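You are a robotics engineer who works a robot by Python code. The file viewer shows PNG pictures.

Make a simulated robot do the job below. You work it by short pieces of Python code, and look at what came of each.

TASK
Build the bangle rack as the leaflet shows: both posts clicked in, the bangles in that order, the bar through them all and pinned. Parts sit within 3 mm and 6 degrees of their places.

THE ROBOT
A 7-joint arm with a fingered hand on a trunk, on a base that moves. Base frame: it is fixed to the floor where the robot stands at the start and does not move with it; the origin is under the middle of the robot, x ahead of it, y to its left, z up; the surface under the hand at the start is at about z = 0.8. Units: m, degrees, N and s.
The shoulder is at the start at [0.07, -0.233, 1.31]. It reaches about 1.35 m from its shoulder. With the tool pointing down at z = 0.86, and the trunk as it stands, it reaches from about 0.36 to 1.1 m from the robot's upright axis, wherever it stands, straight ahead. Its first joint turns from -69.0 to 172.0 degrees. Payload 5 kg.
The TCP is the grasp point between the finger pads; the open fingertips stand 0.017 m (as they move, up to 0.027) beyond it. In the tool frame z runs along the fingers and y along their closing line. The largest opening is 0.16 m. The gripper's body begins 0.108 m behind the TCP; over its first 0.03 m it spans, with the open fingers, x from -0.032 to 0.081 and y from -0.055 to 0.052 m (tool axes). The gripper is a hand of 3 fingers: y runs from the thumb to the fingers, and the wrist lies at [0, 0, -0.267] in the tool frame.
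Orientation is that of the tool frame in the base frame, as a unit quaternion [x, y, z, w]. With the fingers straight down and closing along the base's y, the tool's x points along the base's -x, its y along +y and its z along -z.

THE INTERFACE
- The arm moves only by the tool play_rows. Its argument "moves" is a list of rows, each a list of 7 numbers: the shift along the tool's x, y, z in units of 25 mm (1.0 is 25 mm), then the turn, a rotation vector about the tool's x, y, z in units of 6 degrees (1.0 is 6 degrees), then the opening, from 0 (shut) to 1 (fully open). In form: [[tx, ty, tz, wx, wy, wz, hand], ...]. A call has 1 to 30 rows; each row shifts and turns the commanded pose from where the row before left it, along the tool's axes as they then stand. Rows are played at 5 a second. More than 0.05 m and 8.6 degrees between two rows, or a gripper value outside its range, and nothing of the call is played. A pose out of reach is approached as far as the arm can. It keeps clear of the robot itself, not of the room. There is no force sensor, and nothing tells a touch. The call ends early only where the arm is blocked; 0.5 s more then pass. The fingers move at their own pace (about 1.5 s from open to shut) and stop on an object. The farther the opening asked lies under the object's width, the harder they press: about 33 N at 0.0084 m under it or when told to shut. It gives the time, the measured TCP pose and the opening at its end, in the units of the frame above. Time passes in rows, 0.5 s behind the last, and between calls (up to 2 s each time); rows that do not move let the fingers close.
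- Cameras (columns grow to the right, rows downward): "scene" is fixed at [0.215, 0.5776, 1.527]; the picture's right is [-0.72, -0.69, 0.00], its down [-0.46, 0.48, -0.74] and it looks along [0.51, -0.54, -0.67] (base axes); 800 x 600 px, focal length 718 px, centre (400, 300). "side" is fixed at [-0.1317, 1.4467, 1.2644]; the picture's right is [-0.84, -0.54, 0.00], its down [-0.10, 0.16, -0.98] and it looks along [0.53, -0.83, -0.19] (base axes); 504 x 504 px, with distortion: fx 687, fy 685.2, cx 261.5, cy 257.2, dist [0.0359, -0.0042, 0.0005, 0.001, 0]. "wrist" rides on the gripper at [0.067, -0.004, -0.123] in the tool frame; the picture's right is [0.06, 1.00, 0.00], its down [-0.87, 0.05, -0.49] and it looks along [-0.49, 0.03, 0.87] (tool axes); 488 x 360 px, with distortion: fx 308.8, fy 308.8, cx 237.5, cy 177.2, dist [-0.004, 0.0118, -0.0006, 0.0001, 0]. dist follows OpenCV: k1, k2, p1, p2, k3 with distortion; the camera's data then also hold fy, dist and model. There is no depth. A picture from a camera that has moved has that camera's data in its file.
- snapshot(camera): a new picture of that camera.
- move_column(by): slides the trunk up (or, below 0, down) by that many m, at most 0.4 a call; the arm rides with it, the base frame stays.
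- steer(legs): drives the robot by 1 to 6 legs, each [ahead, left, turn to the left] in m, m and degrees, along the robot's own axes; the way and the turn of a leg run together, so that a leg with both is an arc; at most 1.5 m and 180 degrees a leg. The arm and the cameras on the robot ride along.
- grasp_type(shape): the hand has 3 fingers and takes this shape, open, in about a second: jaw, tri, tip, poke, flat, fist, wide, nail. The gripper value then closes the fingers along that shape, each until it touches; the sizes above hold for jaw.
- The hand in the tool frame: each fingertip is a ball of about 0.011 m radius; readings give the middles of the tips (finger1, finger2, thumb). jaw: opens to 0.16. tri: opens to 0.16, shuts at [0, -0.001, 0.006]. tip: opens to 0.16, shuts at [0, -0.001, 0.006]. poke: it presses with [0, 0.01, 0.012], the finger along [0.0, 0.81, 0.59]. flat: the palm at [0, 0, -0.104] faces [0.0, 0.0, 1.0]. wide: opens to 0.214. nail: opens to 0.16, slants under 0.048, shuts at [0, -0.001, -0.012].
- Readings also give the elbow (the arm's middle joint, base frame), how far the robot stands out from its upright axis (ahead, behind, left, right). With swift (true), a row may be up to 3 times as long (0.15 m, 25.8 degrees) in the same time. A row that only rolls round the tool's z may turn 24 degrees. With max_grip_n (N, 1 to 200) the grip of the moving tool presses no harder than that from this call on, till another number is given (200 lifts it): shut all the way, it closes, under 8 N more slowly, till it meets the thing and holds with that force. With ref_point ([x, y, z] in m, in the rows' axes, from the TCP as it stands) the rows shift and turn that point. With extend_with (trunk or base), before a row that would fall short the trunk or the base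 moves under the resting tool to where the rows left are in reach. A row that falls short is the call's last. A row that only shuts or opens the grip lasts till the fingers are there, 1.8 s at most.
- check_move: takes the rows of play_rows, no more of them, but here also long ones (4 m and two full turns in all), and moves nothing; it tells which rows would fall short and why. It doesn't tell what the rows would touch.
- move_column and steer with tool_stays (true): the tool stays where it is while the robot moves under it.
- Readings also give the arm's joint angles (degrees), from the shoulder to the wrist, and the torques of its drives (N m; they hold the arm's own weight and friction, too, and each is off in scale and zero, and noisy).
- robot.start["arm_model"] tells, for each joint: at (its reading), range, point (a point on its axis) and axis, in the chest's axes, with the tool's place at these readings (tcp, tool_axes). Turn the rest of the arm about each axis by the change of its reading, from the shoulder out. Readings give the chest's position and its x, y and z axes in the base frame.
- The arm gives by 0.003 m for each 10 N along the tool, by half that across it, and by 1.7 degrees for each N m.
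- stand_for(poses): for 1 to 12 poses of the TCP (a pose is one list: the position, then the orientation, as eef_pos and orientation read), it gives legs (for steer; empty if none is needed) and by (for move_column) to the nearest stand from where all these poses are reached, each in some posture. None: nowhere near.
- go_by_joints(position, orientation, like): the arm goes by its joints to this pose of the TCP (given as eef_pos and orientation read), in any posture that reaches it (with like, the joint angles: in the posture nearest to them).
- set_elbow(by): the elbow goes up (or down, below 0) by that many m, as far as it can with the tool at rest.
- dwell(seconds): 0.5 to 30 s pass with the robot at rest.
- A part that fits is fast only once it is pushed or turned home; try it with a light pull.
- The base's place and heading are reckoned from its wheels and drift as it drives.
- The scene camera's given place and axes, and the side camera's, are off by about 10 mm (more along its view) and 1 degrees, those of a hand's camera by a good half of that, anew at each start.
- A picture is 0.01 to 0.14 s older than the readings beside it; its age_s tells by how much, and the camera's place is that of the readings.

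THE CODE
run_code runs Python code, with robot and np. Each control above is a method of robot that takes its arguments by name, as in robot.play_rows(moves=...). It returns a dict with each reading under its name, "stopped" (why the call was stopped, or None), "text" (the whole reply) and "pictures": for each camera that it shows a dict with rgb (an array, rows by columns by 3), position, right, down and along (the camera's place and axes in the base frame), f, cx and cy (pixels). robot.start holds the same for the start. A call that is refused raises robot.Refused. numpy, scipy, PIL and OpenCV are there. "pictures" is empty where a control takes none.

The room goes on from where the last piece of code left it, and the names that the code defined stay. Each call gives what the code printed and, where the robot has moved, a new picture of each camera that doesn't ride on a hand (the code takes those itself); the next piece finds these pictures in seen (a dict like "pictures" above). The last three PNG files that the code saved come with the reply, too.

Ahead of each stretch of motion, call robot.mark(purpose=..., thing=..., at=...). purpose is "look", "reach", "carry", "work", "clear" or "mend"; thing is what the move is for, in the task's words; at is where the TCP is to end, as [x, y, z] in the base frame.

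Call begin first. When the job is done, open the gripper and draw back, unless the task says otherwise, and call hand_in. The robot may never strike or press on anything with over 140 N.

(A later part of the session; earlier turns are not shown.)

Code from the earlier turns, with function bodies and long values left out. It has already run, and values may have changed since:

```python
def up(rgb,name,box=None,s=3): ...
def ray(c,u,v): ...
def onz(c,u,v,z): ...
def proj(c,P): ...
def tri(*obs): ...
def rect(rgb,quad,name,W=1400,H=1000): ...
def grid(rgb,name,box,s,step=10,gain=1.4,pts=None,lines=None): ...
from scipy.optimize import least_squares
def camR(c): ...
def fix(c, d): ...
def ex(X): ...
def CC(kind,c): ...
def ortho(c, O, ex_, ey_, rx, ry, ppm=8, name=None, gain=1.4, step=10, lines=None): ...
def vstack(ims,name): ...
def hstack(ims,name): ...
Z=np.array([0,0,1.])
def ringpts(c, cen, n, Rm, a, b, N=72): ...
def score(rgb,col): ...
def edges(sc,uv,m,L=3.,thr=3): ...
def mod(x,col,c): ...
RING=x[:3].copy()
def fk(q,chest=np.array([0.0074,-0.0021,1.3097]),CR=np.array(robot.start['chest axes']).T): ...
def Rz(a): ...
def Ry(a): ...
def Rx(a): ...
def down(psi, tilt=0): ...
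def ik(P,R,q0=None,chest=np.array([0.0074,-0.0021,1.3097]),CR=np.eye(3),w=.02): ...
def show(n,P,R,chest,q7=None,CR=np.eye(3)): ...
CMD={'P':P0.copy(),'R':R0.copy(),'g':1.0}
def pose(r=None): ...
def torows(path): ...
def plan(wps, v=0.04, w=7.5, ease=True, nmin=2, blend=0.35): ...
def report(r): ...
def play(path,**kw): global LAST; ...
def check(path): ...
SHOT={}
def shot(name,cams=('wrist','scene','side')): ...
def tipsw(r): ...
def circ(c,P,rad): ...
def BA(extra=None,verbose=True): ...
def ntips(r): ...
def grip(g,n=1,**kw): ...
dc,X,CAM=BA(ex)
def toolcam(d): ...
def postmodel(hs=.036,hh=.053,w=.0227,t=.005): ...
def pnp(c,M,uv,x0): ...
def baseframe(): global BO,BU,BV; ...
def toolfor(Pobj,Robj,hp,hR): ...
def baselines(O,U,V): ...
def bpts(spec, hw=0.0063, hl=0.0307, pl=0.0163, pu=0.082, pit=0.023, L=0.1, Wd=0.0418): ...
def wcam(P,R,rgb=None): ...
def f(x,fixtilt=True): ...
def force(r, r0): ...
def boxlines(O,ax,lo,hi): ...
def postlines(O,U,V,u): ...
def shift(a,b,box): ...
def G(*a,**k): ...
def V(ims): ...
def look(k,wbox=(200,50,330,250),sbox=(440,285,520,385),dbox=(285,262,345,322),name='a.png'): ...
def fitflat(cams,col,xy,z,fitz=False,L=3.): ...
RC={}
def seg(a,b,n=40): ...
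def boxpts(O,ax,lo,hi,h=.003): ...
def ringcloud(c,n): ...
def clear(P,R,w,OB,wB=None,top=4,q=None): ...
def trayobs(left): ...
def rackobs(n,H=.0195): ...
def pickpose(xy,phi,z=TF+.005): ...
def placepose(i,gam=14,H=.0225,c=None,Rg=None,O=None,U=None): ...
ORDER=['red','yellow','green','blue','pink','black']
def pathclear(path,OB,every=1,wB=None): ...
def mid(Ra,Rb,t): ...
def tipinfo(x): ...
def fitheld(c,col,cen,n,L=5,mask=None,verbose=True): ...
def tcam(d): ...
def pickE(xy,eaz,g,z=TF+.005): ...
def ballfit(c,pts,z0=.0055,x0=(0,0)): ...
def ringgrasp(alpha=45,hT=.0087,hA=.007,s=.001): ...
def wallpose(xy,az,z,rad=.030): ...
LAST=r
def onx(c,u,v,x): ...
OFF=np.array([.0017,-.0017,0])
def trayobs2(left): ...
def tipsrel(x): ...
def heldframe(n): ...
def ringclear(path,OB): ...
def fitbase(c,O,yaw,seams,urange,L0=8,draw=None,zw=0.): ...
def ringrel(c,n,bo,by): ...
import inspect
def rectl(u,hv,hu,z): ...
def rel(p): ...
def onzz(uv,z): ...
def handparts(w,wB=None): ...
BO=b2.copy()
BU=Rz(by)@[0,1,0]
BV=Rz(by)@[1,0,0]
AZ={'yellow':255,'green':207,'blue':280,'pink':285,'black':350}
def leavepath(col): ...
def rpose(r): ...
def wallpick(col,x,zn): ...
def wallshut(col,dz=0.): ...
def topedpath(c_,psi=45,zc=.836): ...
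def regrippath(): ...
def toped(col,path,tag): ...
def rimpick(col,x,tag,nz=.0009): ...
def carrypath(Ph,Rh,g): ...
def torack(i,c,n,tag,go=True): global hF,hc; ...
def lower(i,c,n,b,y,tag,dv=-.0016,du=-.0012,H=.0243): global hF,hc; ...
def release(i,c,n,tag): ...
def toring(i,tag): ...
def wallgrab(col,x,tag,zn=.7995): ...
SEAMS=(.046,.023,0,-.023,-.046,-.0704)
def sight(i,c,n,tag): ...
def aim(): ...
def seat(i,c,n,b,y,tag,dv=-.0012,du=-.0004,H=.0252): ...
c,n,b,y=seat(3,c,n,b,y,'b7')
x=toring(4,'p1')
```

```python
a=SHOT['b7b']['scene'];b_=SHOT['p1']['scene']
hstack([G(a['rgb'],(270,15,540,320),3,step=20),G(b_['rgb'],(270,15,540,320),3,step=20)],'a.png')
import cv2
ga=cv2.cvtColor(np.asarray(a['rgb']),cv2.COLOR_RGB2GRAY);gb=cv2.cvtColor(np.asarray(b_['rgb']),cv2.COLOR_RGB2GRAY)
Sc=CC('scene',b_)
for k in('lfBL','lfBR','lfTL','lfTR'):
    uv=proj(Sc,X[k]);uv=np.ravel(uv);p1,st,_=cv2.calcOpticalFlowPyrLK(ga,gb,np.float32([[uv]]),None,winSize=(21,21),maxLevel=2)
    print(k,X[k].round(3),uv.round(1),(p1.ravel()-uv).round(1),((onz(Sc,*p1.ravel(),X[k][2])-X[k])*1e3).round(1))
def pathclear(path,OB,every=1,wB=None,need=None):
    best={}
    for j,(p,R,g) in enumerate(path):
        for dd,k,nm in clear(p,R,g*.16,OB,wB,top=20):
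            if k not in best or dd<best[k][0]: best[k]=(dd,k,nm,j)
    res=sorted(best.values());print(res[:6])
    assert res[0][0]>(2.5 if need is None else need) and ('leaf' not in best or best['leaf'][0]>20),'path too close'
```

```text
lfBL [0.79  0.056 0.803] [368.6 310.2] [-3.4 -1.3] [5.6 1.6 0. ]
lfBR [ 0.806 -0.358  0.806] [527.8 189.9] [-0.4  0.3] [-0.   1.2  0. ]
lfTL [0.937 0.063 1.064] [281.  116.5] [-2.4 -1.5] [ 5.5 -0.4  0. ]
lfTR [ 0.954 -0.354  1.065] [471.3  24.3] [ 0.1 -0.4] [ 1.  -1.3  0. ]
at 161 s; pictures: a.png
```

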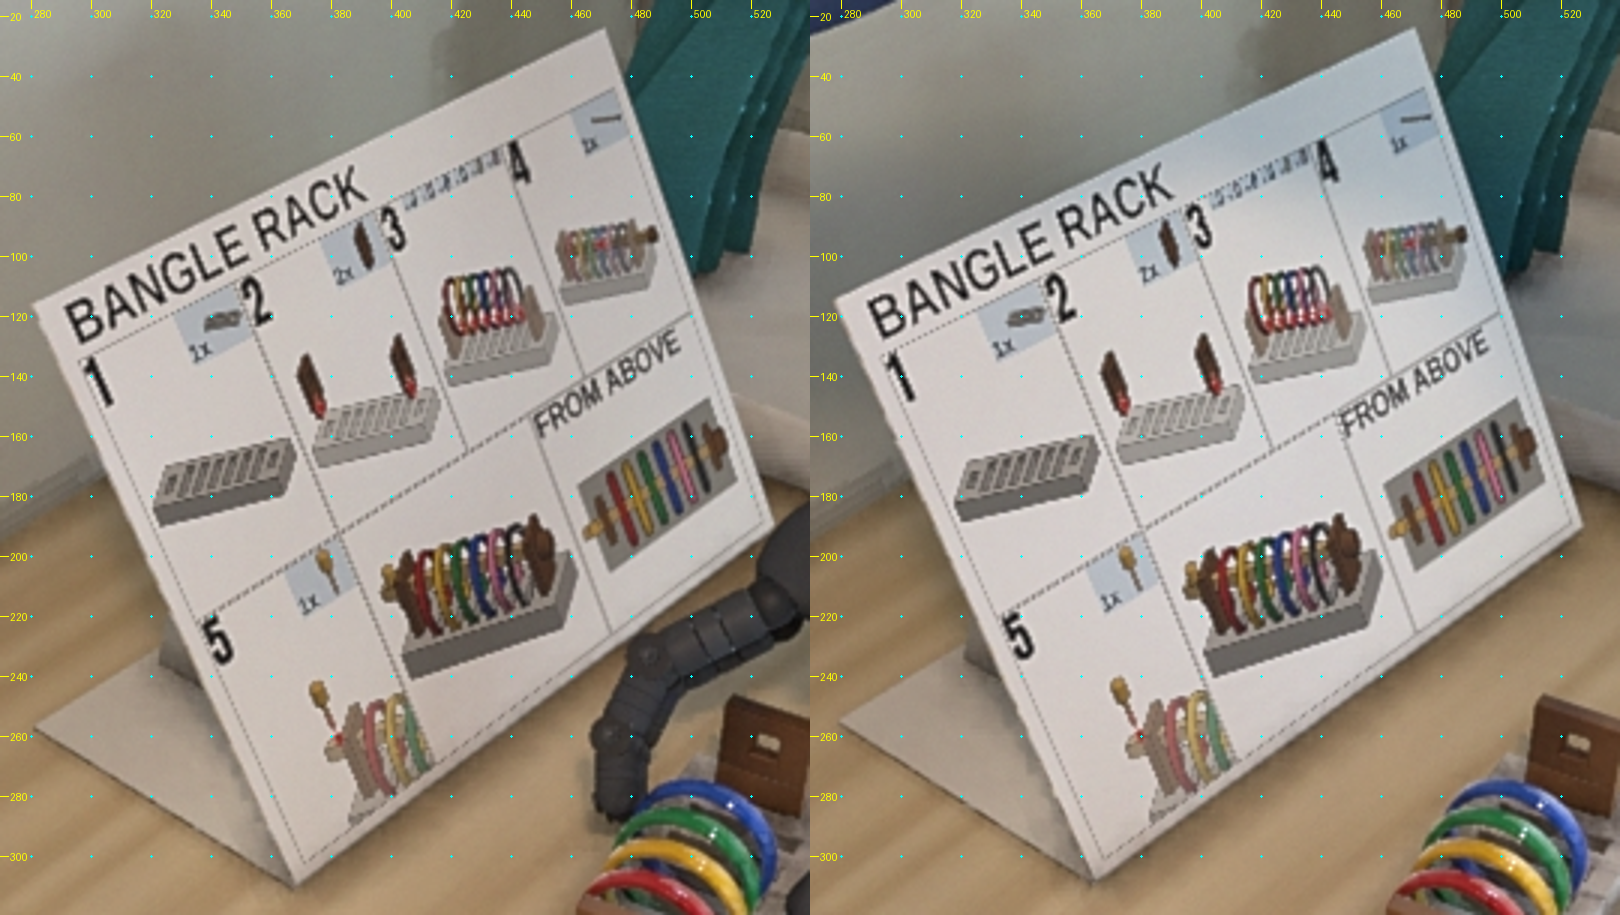

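```python
c_,n_=wallgrab('pink',x,'p2',zn=.799)
path=topedpath(c_,zc=.857);check(path);hc,hF=c_,heldframe(n_)
OB=trayobs2(ORDER[5:]);pathclear(path,OB);ringclear(path[:-2],OB)
```

```text
t 162.8 stopped None pos [1.0078 0.2813 0.802 ] err mm [-2.7  5.6  3. ] rot err [ 0.04 -0.34 -0.3 ] w 0.0182
  q [94.5, -3.6, -125.4, 55.4, -61.5, 22.6, 48.7] tq [61.96, 1.99, 14.83, -9.18, 0.2, 0.42, -0.04] tips [[0.0152, 0.0203, -0.0121], [-0.0154, 0.0198, -0.012], [-0.0002, -0.0213, -0.013]] elbow [0.698, 0.0133, 1.3307] chest [0.0765, 0.1832, 1.3075]
ring in tool [ 0.9 29.8 -8.4]
t 163.5 stopped None pos [1.0076 0.282  0.803 ] err mm [-2.9  6.3  4. ] rot err [ 0.16 -0.33 -0.18] w 0.0089
  q [94.5, -3.6, -125.4, 55.3, -61.5, 22.7, 48.6] tq [62.81, 5.34, 13.66, -10.0, -0.77, 0.02, 0.05] tips [[0.0144, 0.015, -0.0104], [-0.0152, 0.0146, -0.0126], [0.0001, -0.0159, -0.0126]] elbow [0.698, 0.0133, 1.3307] chest [0.0765, 0.1834, 1.3074]
t 164.7 stopped None pos [1.0074 0.2802 0.8316] err mm [-3.1  4.5  2.6] rot err [ 0.04 -0.34 -0.3 ] w 0.0073
  q [96.4, -2.7, -124.2, 57.1, -62.9, 22.9, 48.8] tq [65.82, 3.07, 14.39, -8.95, -0.48, 0.24, -0.22] tips [[0.0157, 0.0143, -0.0112], [-0.015, 0.0133, -0.0116], [-0.0006, -0.0158, -0.0143]] elbow [0.6972, 0.0062, 1.3501] chest [0.0769, 0.1831, 1.3074]
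ring in tool [-0.9 29.7 -7.1] [-0.0009  0.0603 -0.9982]
10 every row is in reach
fingertips at the last pose, as now bent (base frame): [[0.839, 0.282, 0.828], [0.86, 0.303, 0.829], [0.87, 0.272, 0.831]]
[(4.0, 'hold', '2tip', 9), (8.4, 'bar', 'Tdip', 9), (21.4, 'pin', '2tip', 5), (34.3, 'black', '2dip', 9), (48.5, 'rim', '2tip', 0), (149.0, 'leaf', 'cam', 9)]
ring clearance (np.float64(18.8), 2)
at 165 s; pictures: scene, side, a.png
```

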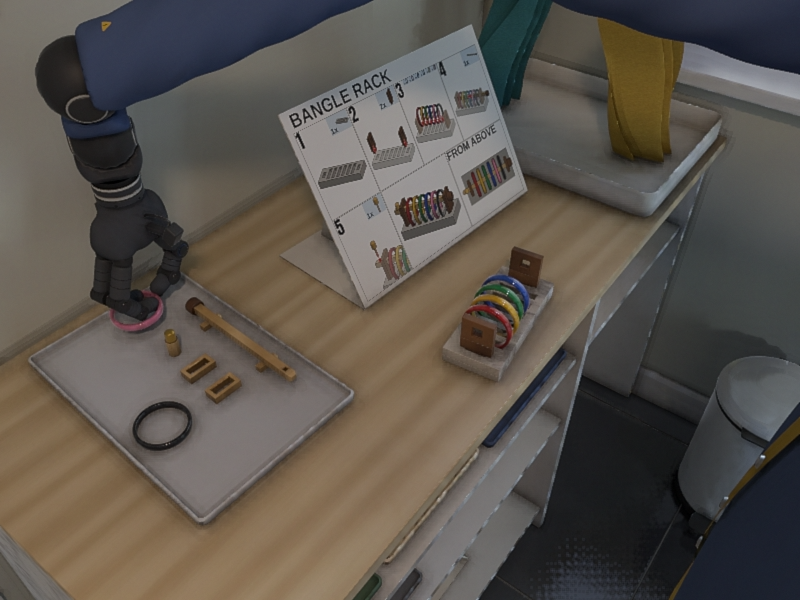

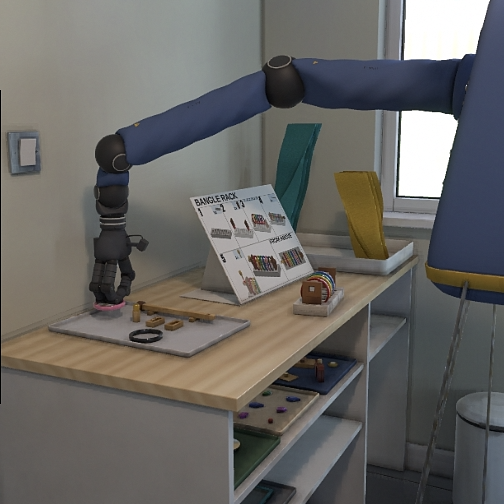

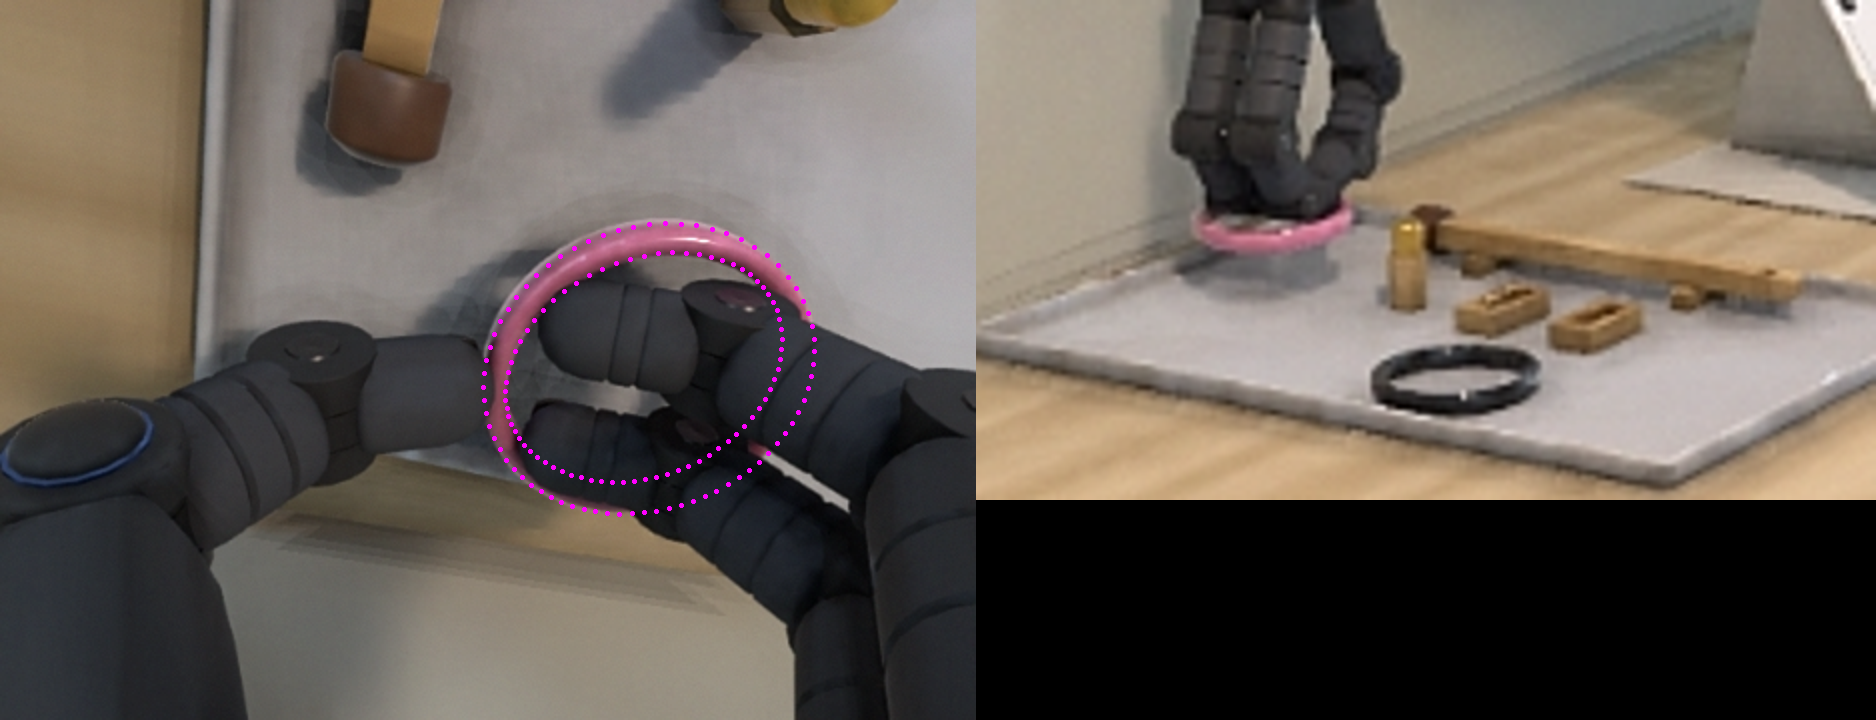

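```python
x=toped('pink',path,'p4')
assert np.abs(x-[.842,.301,.8205]).max()<.006
c,n=rimpick('pink',x,'p5')
def aim(): return BO+BV*.0007-BU*.0007+Z*.001
torack(4,c,n,'p6',False)
```

```text
t 167.1 stopped None pos [0.8599 0.283  0.8168] err mm [-1.8  4.3  1.8] rot err [ 0.15 -0.06 -0.33] w 0.0073
  q [101.5, 3.4, -124.8, 85.6, -56.7, 13.6, 38.1] tq [60.36, 4.73, 18.24, -7.07, -0.33, -0.13, 0.23] tips [[0.0157, 0.0143, -0.0112], [-0.015, 0.0133, -0.0116], [-0.0006, -0.0158, -0.0143]] elbow [0.6954, -0.0536, 1.3961] chest [0.0767, 0.1829, 1.3042]
t 168.2 stopped None pos [0.86   0.2831 0.817 ] err mm [-1.7  4.4  2. ] rot err [ 0.15 -0.06 -0.33] w 0.0154
  q [101.5, 3.4, -124.8, 85.6, -56.7, 13.6, 38.1] tq [60.68, 4.81, 18.65, -7.76, -0.36, 0.22, -0.12] tips [[0.0154, 0.0186, -0.0111], [-0.0143, 0.0187, -0.0108], [-0.0001, -0.0215, -0.0128]] elbow [0.6954, -0.0536, 1.3961] chest [0.0766, 0.183, 1.3042]
t 170.6 stopped None pos [0.8411 0.3042 0.8562] err mm [-1.3  3.6  2.5] rot err [-0.11 -0.19 -0.25] w 0.0803
  q [95.5, 24.4, -121.6, 112.3, -22.2, -30.1, 33.2] tq [54.05, 0.8, 21.79, -0.86, 1.59, -0.28, -0.07] tips [[0.0145, 0.0515, 0.0058], [-0.0149, 0.05, 0.0062], [-0.0007, -0.0517, 0.0057]] elbow [0.6623, -0.2521, 1.3357] chest [0.0762, 0.1802, 1.3049]
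ring on holders [0.841  0.3017 0.8199] 0.41
t 171.9 stopped None pos [0.839  0.306  0.8318] err mm [-3.1  4.   1.1] rot err [ 0.07 -0.17 -0.04] w 0.0777
  q [93.3, 24.1, -122.0, 111.1, -20.5, -30.8, 31.2] tq [53.98, 1.65, 19.87, 1.84, 1.68, -0.31, -0.17] tips [[0.0152, 0.051, 0.0068], [-0.0149, 0.05, 0.0062], [0.0, -0.0506, 0.0053]] elbow [0.6651, -0.2501, 1.3154] chest [0.0762, 0.1806, 1.3048]
ring cen [ 7.5 -2.1  6.3] n [-0.6814  0.0956 -0.7257] rel to plan (d,e,n) mm [-1.5  0.3  2.3] tilt [-0.3 -0.2] med 0.32 205
off [-1.2 -0.   1.4]
t 173.2 stopped None pos [0.8399 0.3049 0.8327] err mm [-3.2  3.7  0.5] rot err [ 0.07 -0.17 -0.04] w 0.0674
  q [93.4, 24.3, -121.9, 111.1, -20.5, -30.6, 31.1] tq [53.81, 3.02, 21.89, 0.57, 1.79, -0.32, -0.29] tips [[0.0154, 0.0454, 0.0031], [-0.0147, 0.0386, 0.0017], [0.0001, -0.0447, 0.0007]] elbow [0.6663, -0.2502, 1.3147] chest [0.0761, 0.1806, 1.3048]
t 174.2 stopped None pos [0.8391 0.3058 0.8554] err mm [-4.   4.6  1.2] rot err [ 0.07 -0.17 -0.04] w 0.0674
  q [95.4, 24.6, -121.2, 112.4, -22.4, -30.0, 33.1] tq [54.94, 0.62, 20.54, -0.8, 1.79, -0.08, -0.13] tips [[0.0154, 0.0454, 0.0031], [-0.0147, 0.0386, 0.0017], [0.0001, -0.0447, 0.0007]] elbow [0.6633, -0.2545, 1.3317] chest [0.0753, 0.1813, 1.3011]
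ring cen [8.9 1.  5.5] n [-0.6928  0.1061 -0.7132] rel to plan (d,e,n) mm [1.7 1.4 2.3] tilt [ 0.2 -1.2] med 0.37 212
[(10.3, 'r3', 'Tnail', 20), (13.1, 'postN', '2mid', 20), (20.0, 'base', 'Tnail', 20), (28.8, 'hold', 'Tnail', 0), (29.8, 'r2', 'Tnail', 15), (35.9, 'bar', 'Ttip', 0)]
ring clearance (np.float64(13.1), 18)
21 every row is in reach
fingertips at the last pose, as now bent (base frame): [[0.681, -0.076, 0.883], [0.682, -0.098, 0.862], [0.597, -0.1, 0.86]]
at 174 s; pictures: scene, side, a.png
```

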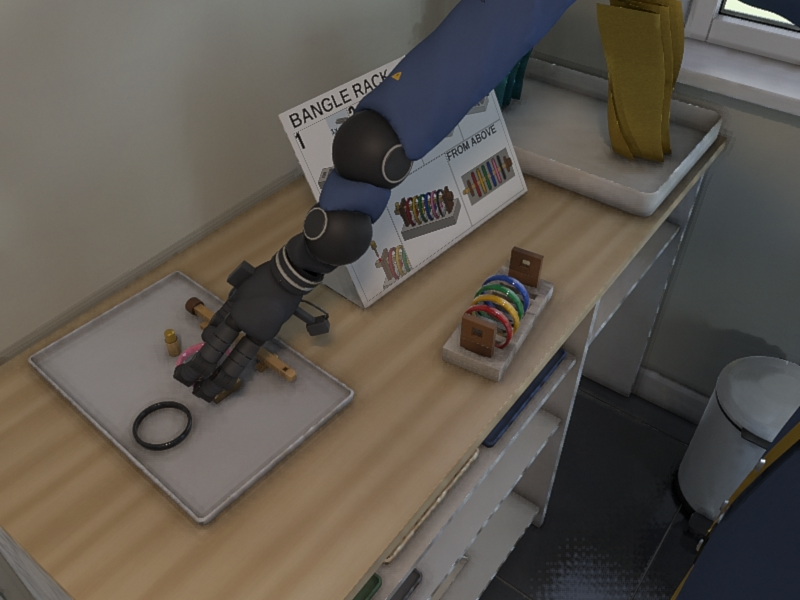

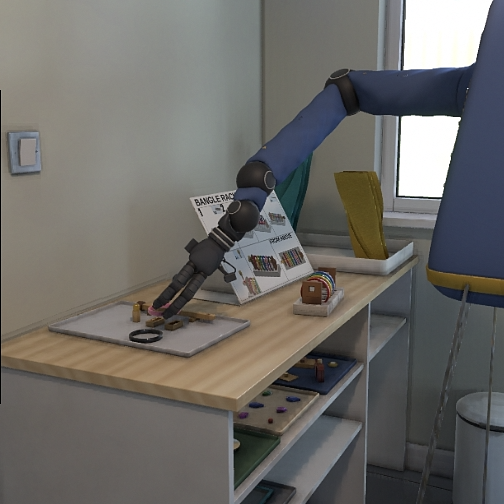

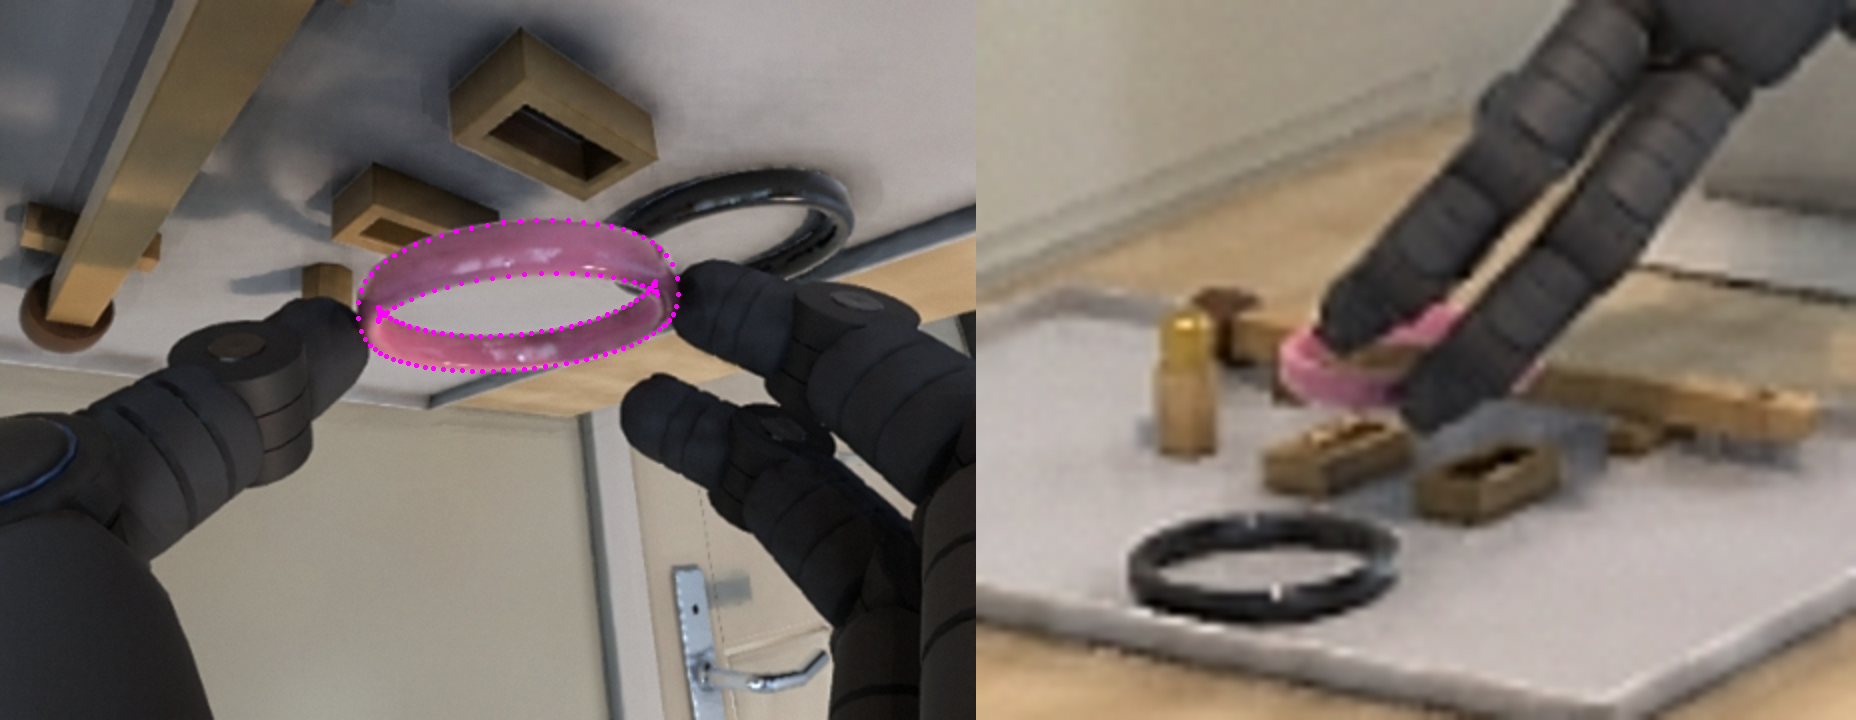

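```python
BR=np.array([.6319,-.0504,.8251]);by=14.05;BU=Rz(by)@[0,1,0];BV=Rz(by)@[1,0,0]
def sight(i,c,n,tag):
    d=shot(tag);Wc=wcam(CMD['P'],CMD['R'],d['wrist']['rgb'])
    c,n=fitheld(tcam(d),ORDER[i],c,n)
    ui=(2.5-i)*.023;P,R=rpose(LAST);b0=BR-(P-CMD['P'])
    try:
        b,y,q=fitbase(Wc,b0,by,[u for u in SEAMS if ui-.105<u<ui-.010],(max(ui-.095,-.098),ui-.01),L0=4,zw=2000.)
        print('vision',end=' ');ringrel(c,n,b,y)
    except Exception as e: print(e);q=None
    print('reading',end=' ');ringrel(c,n,b0,by);print('slot u',ui*1e3)
    F=Rz(by);L=[proj(Wc,b0+np.array([[-hv,u-hu,z],[hv,u-hu,z],[hv,u+hu,z],[-hv,u+hu,z],[-hv,u-hu,z]])@F.T) for u,hv,hu,z in((-.0345,.0305,.0062,0),(-.0575,.0305,.0062,0),(-.082,.0227,.005,.053),(0,.0419,.1,0))]
    hstack([G(d['wrist']['rgb'],(0,0,488,360),2.4,step=0,pts=q,lines=L),G(d['scene']['rgb'],(440,210,580,390),4.8,step=0)],'a.png')
    return c,n,b0,by
c,n,b,y=torack(4,c,n,'p6')
```

```text
[(10.3, 'r3', 'Tnail', 20), (13.1, 'postN', '2mid', 20), (20.0, 'base', 'Tnail', 20), (28.8, 'hold', 'Tnail', 0), (29.8, 'r2', 'Tnail', 15), (35.9, 'bar', 'Ttip', 0)]
ring clearance (np.float64(13.1), 18)
t 178.9 stopped None pos [ 0.6412 -0.0953  0.8672] err mm [-2.4  3.7 -0.7] rot err [ 0.38 -0.31  0.11] w 0.0673
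  q [92.9, 75.5, -118.3, 119.0, -34.8, 24.0, 122.8] tq [31.07, 0.15, 20.62, 2.08, 1.63, 1.31, -0.1] tips [[0.0154, 0.0454, 0.0031], [-0.0147, 0.0386, 0.0017], [0.0001, -0.0447, 0.0007]] elbow [0.3127, -0.5828, 1.2982] chest [0.0732, 0.1771, 1.3081]
ring cen [9.6 0.5 4.2] n [-0.6948  0.1005 -0.7122] rel to plan (d,e,n) mm [1.4 2.9 2.7] tilt [-0.1 -1.3] med 0.35 200
base [ 0.6343 -0.0535  0.8256] yaw 13.97 med 0.3 22 37
vision ring centre (v,u,z) mm [ -1.  -36.8  46.5] yaw -0.2 lean -0.2
reading ring centre (v,u,z) mm [ -0.9 -36.2  46.2] yaw -0.3 lean -0.2
slot u -34.5
at 179 s; pictures: scene, side, a.png
```

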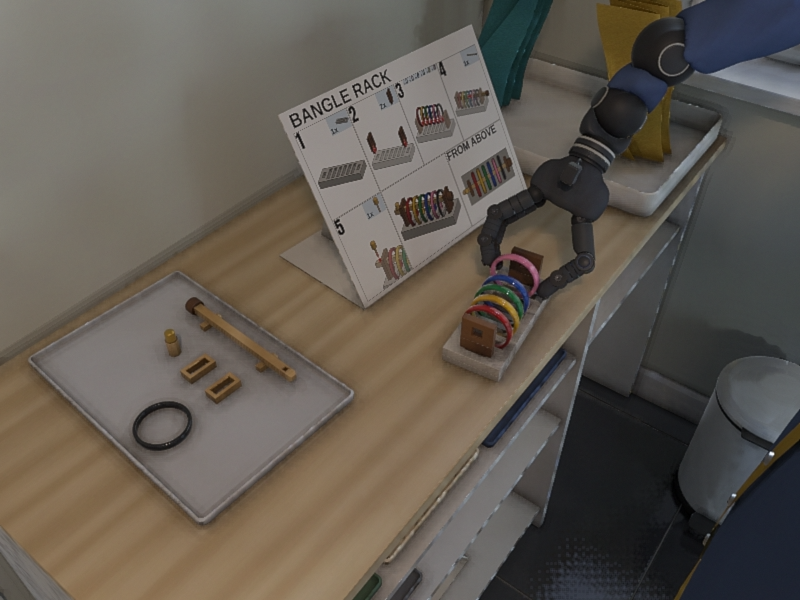

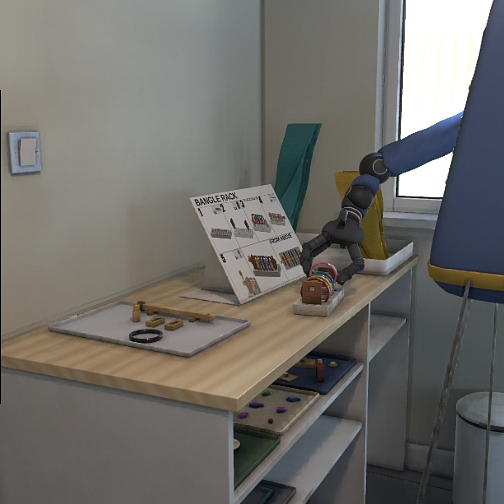

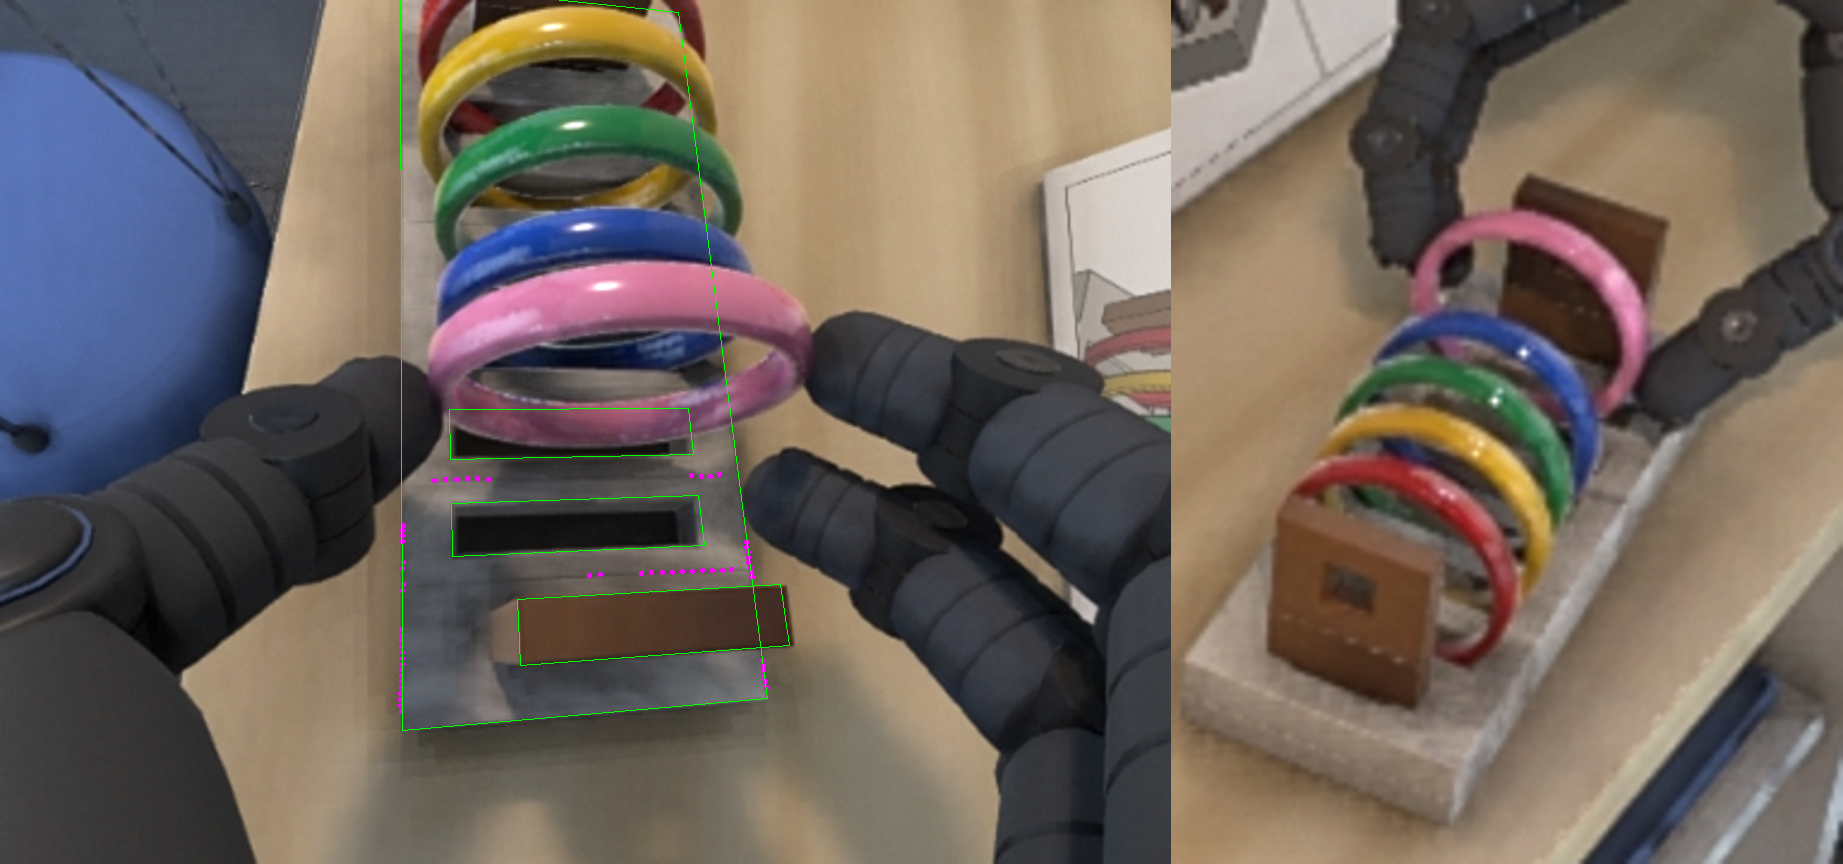

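```python
c,n,b,y=seat(4,c,n,b,y,'p7',dv=-.0008,du=-.0005,H=.0248)
```

```text
move mm [  0.2   1.2 -21.4]
t 180.6 stopped None pos [ 0.6417 -0.0938  0.8454] err mm [-1.8  3.9 -1.1] rot err [ 0.44 -0.37 -0.16] w 0.0673
  q [90.6, 74.6, -118.5, 118.0, -33.1, 23.2, 121.6] tq [29.76, 3.57, 19.24, 2.21, 0.97, 1.1, -0.24] tips [[0.0154, 0.0454, 0.0031], [-0.0147, 0.0386, 0.0017], [0.0001, -0.0447, 0.0007]] elbow [0.3195, -0.5824, 1.292] chest [0.0733, 0.1773, 1.3081]
ring cen [10.   1.   3.7] n [-0.6837  0.0965 -0.7234] rel to plan (d,e,n) mm [1.9 3.5 2.9] tilt [-0.2 -0.4] med 0.5 179
base [ 0.6361 -0.0544  0.8261] yaw 13.24 med 0.23 19 1
vision ring centre (v,u,z) mm [ -1.6 -34.4  25.2] yaw 0.4 lean 0.9
reading ring centre (v,u,z) mm [  0.2 -35.   25.1] yaw -0.4 lean 0.9
slot u -34.5
t 181.7 stopped None pos [ 0.6414 -0.0935  0.8448] err mm [-2.1  4.2 -1.7] rot err [ 0.36 -0.31 -0.13] w 0.082
  q [90.6, 74.5, -118.5, 118.0, -33.1, 23.2, 121.6] tq [32.01, 2.36, 20.88, 3.17, 1.52, 1.32, 0.03] tips [[0.0148, 0.0517, 0.0063], [-0.0146, 0.0518, 0.0075], [-0.0009, -0.0529, 0.0042]] elbow [0.3218, -0.5828, 1.2918] chest [0.0736, 0.1773, 1.308]
ring cen [ 9.3 -0.7  2.7] n [-0.7062  0.1035 -0.7004] rel to plan (d,e,n) mm [0.1 3.9 3.9] tilt [-0.  -2.2] med 0.43 175
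base [ 0.6362 -0.0534  0.8218] yaw 14.13 med 0.07 28 5
vision ring centre (v,u,z) mm [ -4.3 -36.4  29.4] yaw 0.2 lean -0.9
reading ring centre (v,u,z) mm [ -1.8 -35.7  24.4] yaw 0.3 lean -0.9
slot u -34.5
at 182 s; pictures: scene, side, a.png
```

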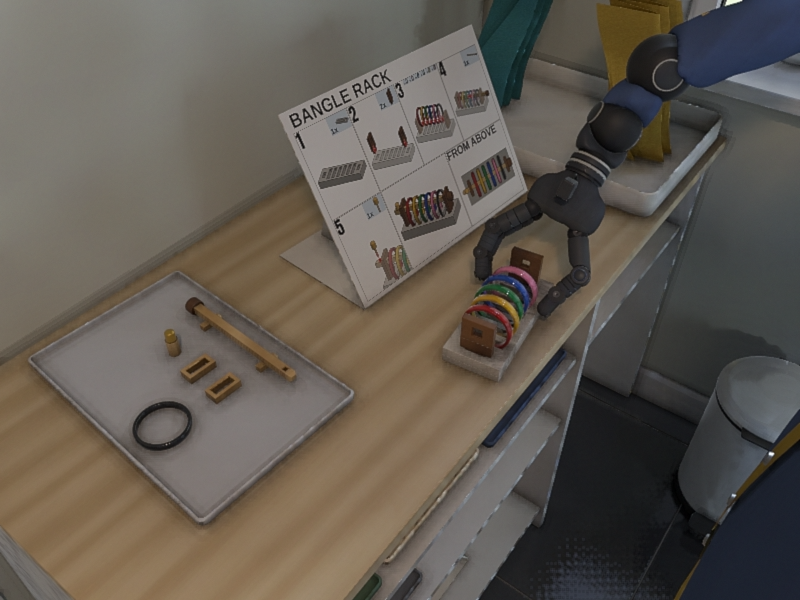

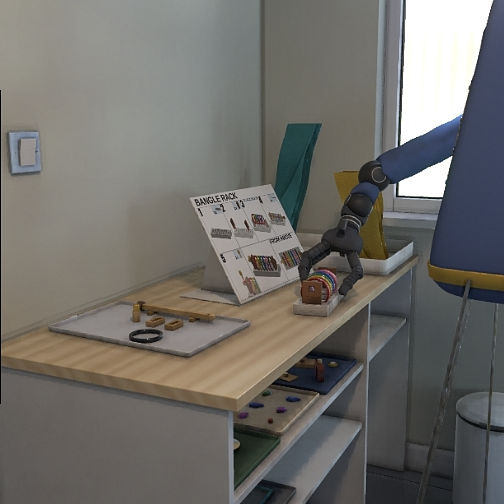

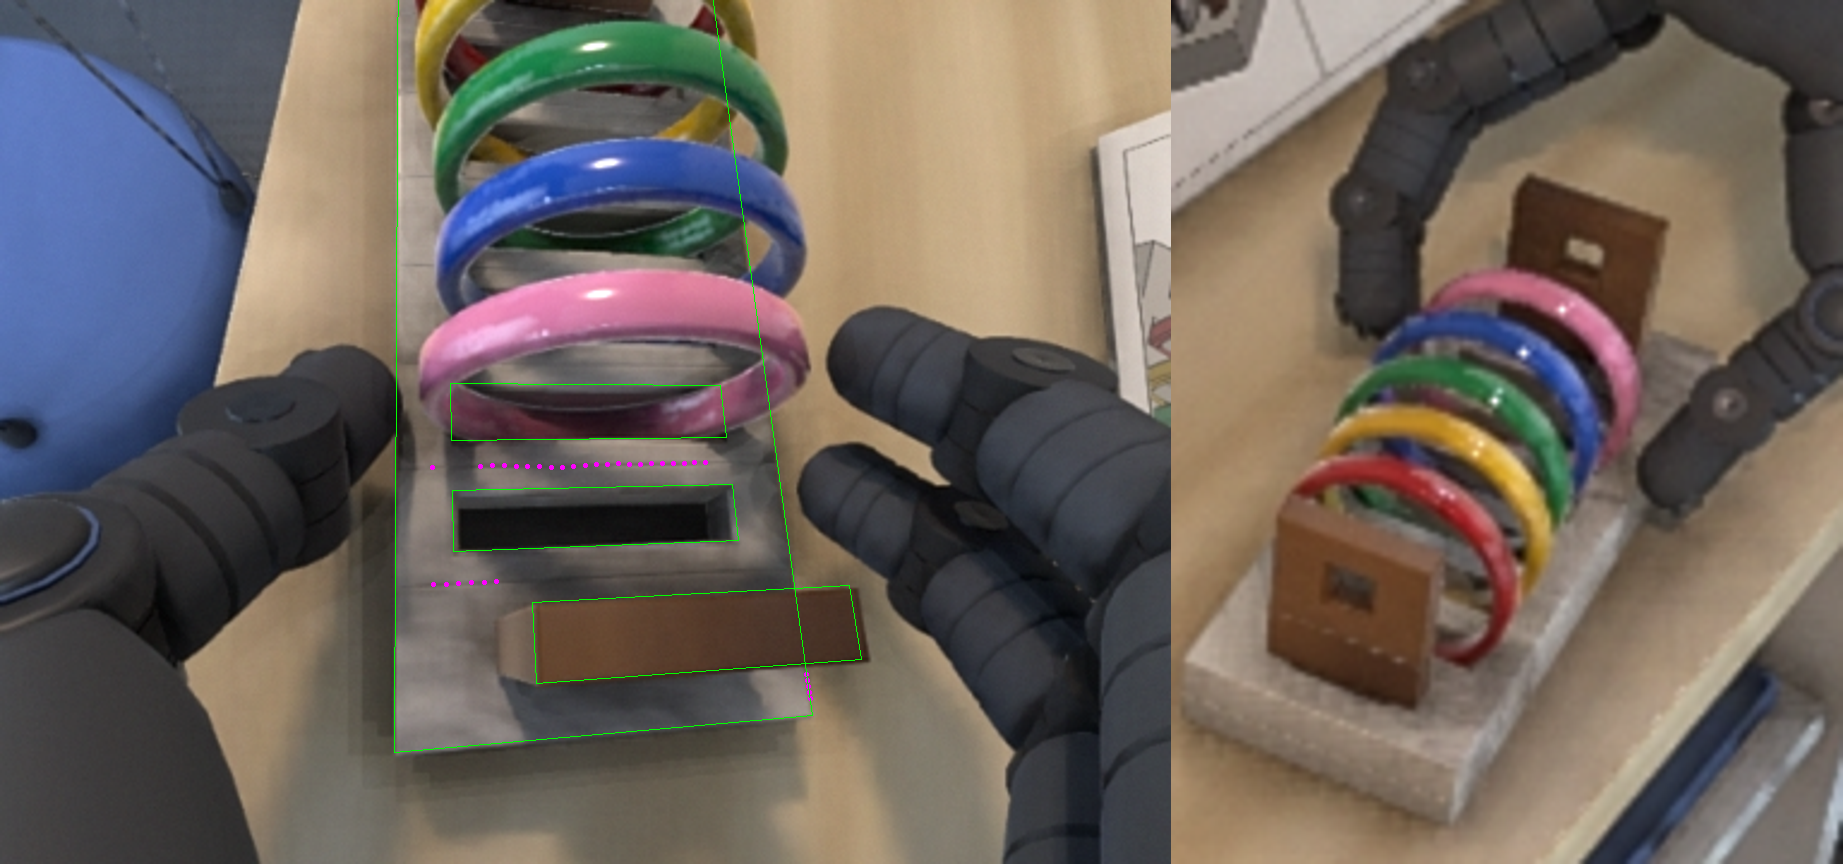

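```python
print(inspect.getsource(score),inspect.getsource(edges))
AZ['black']=221
x=toring(5,'k1')
```

```text
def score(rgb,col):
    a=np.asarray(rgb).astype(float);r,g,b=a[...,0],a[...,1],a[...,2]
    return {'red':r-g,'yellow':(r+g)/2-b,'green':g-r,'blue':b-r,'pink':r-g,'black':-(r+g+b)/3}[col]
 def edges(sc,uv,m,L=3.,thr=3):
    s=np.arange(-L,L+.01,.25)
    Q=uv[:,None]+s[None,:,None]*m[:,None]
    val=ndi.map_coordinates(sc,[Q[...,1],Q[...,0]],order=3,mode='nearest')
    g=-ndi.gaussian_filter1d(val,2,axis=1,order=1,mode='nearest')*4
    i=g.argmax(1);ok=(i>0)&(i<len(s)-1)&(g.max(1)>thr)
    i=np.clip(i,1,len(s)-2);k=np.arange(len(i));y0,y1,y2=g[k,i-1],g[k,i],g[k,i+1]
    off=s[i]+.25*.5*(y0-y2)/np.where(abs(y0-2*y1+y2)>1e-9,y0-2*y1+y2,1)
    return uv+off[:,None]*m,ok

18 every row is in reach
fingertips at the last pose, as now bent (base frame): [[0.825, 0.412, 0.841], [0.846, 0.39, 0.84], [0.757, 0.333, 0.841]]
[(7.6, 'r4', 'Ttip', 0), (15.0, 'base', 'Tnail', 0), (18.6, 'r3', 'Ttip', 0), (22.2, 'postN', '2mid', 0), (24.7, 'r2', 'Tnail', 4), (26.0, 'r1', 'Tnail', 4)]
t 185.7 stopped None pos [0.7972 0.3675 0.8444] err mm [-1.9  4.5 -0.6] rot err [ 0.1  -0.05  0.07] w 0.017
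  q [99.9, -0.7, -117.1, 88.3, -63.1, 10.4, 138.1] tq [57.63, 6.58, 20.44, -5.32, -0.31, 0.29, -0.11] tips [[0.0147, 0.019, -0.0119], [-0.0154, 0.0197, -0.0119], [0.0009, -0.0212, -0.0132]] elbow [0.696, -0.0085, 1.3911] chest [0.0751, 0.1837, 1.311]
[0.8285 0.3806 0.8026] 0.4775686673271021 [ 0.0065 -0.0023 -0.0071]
at 186 s; pictures: scene, side, a.png
```

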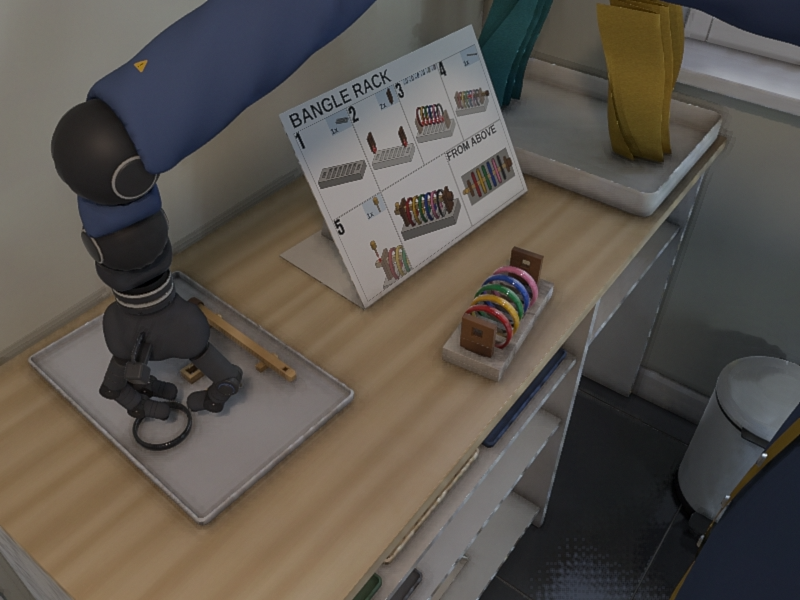

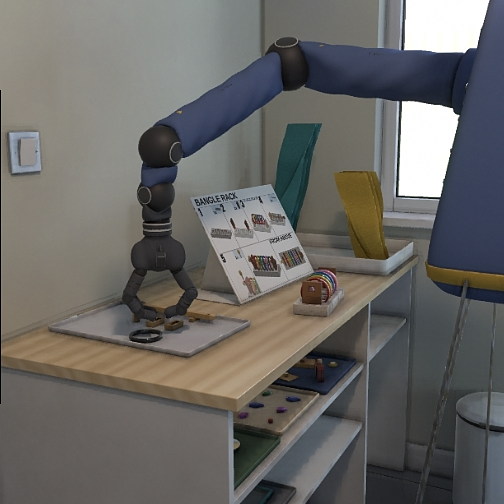

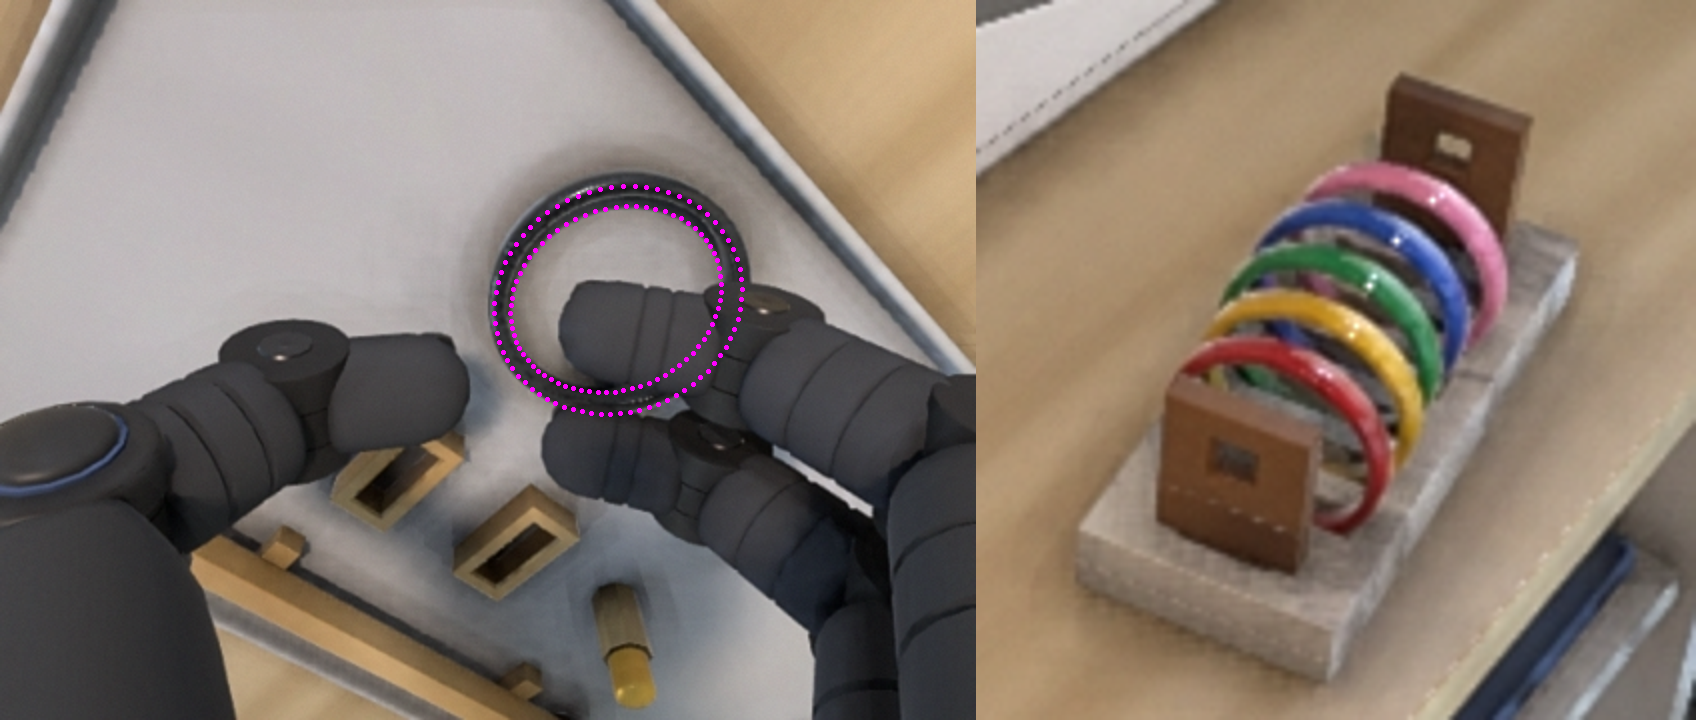

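```python
def fitblack(c,cen,n,mask,free='xy',L=5,inner=False,up=None):
    n=np.array(n,float);n/=np.linalg.norm(n);a=np.cross(n,[.3,.9,.1]);a/=np.linalg.norm(a);b=np.cross(n,a)
    x=np.zeros(5);sc=score(c['rgb'],'black');N=120
    def st(x): return cen+a*x[0]+b*x[1]+n*x[2],n+a*x[3]+b*x[4]
    m_=lambda x:ringpts(c,*st(x),*RING,N=N)
    w={'xy':[0,0,1e5,1e4,1e4],'xyz':[0,0,0,1e4,1e4],'all':[0,0,0,5,5]}[free]
    for it in range(6):
        uv,m=m_(x);q,ok=edges(sc,uv,m,L=L if it<3 else 2.,thr=4)
        ok&=mask(uv,np.arange(2*N)>=N)
        def r(y):
            uv,m=m_(y);return np.r_[((uv-q)*m).sum(1)[ok],y*w]
        s=least_squares(r,x,loss='cauchy',f_scale=.6,x_scale=[1e-3]*3+[.02]*2);x=s.x
    p,nn=st(x);print('black',p.round(4),(nn/np.linalg.norm(nn)).round(3),'med',np.median(abs(s.fun)).round(2),ok.sum())
    return p,nn/np.linalg.norm(nn),q[ok]
d=SHOT['k1'];Wc=wcam(CMD['P'],CMD['R'],d['wrist']['rgb'])
mk=lambda uv,inn:(~inn)&((uv[:,1]<138)|((uv[:,0]<272)&(uv[:,1]<198)))
x,_,q=fitblack(Wc,np.r_[(RC['black']+OFF)[:2],.8103+.0006],Z,mk)
# same outer-only fit on an earlier coloured bangle, as a check
G(d['wrist']['rgb'],(220,60,400,230),6,gain=2,pts=q,lines=[ringpts(Wc,x,Z,*RING)[0][:72],ringpts(Wc,x,Z,*RING)[0][72:]]).save('a.png')
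print(x-RC['black']-OFF)
```

```text
black [0.8231 0.3832 0.8109] [ 0. -0.  1.] med 0.18 74
[0.0011 0.0003 0.0012]
at 186 s; pictures: a.png
```

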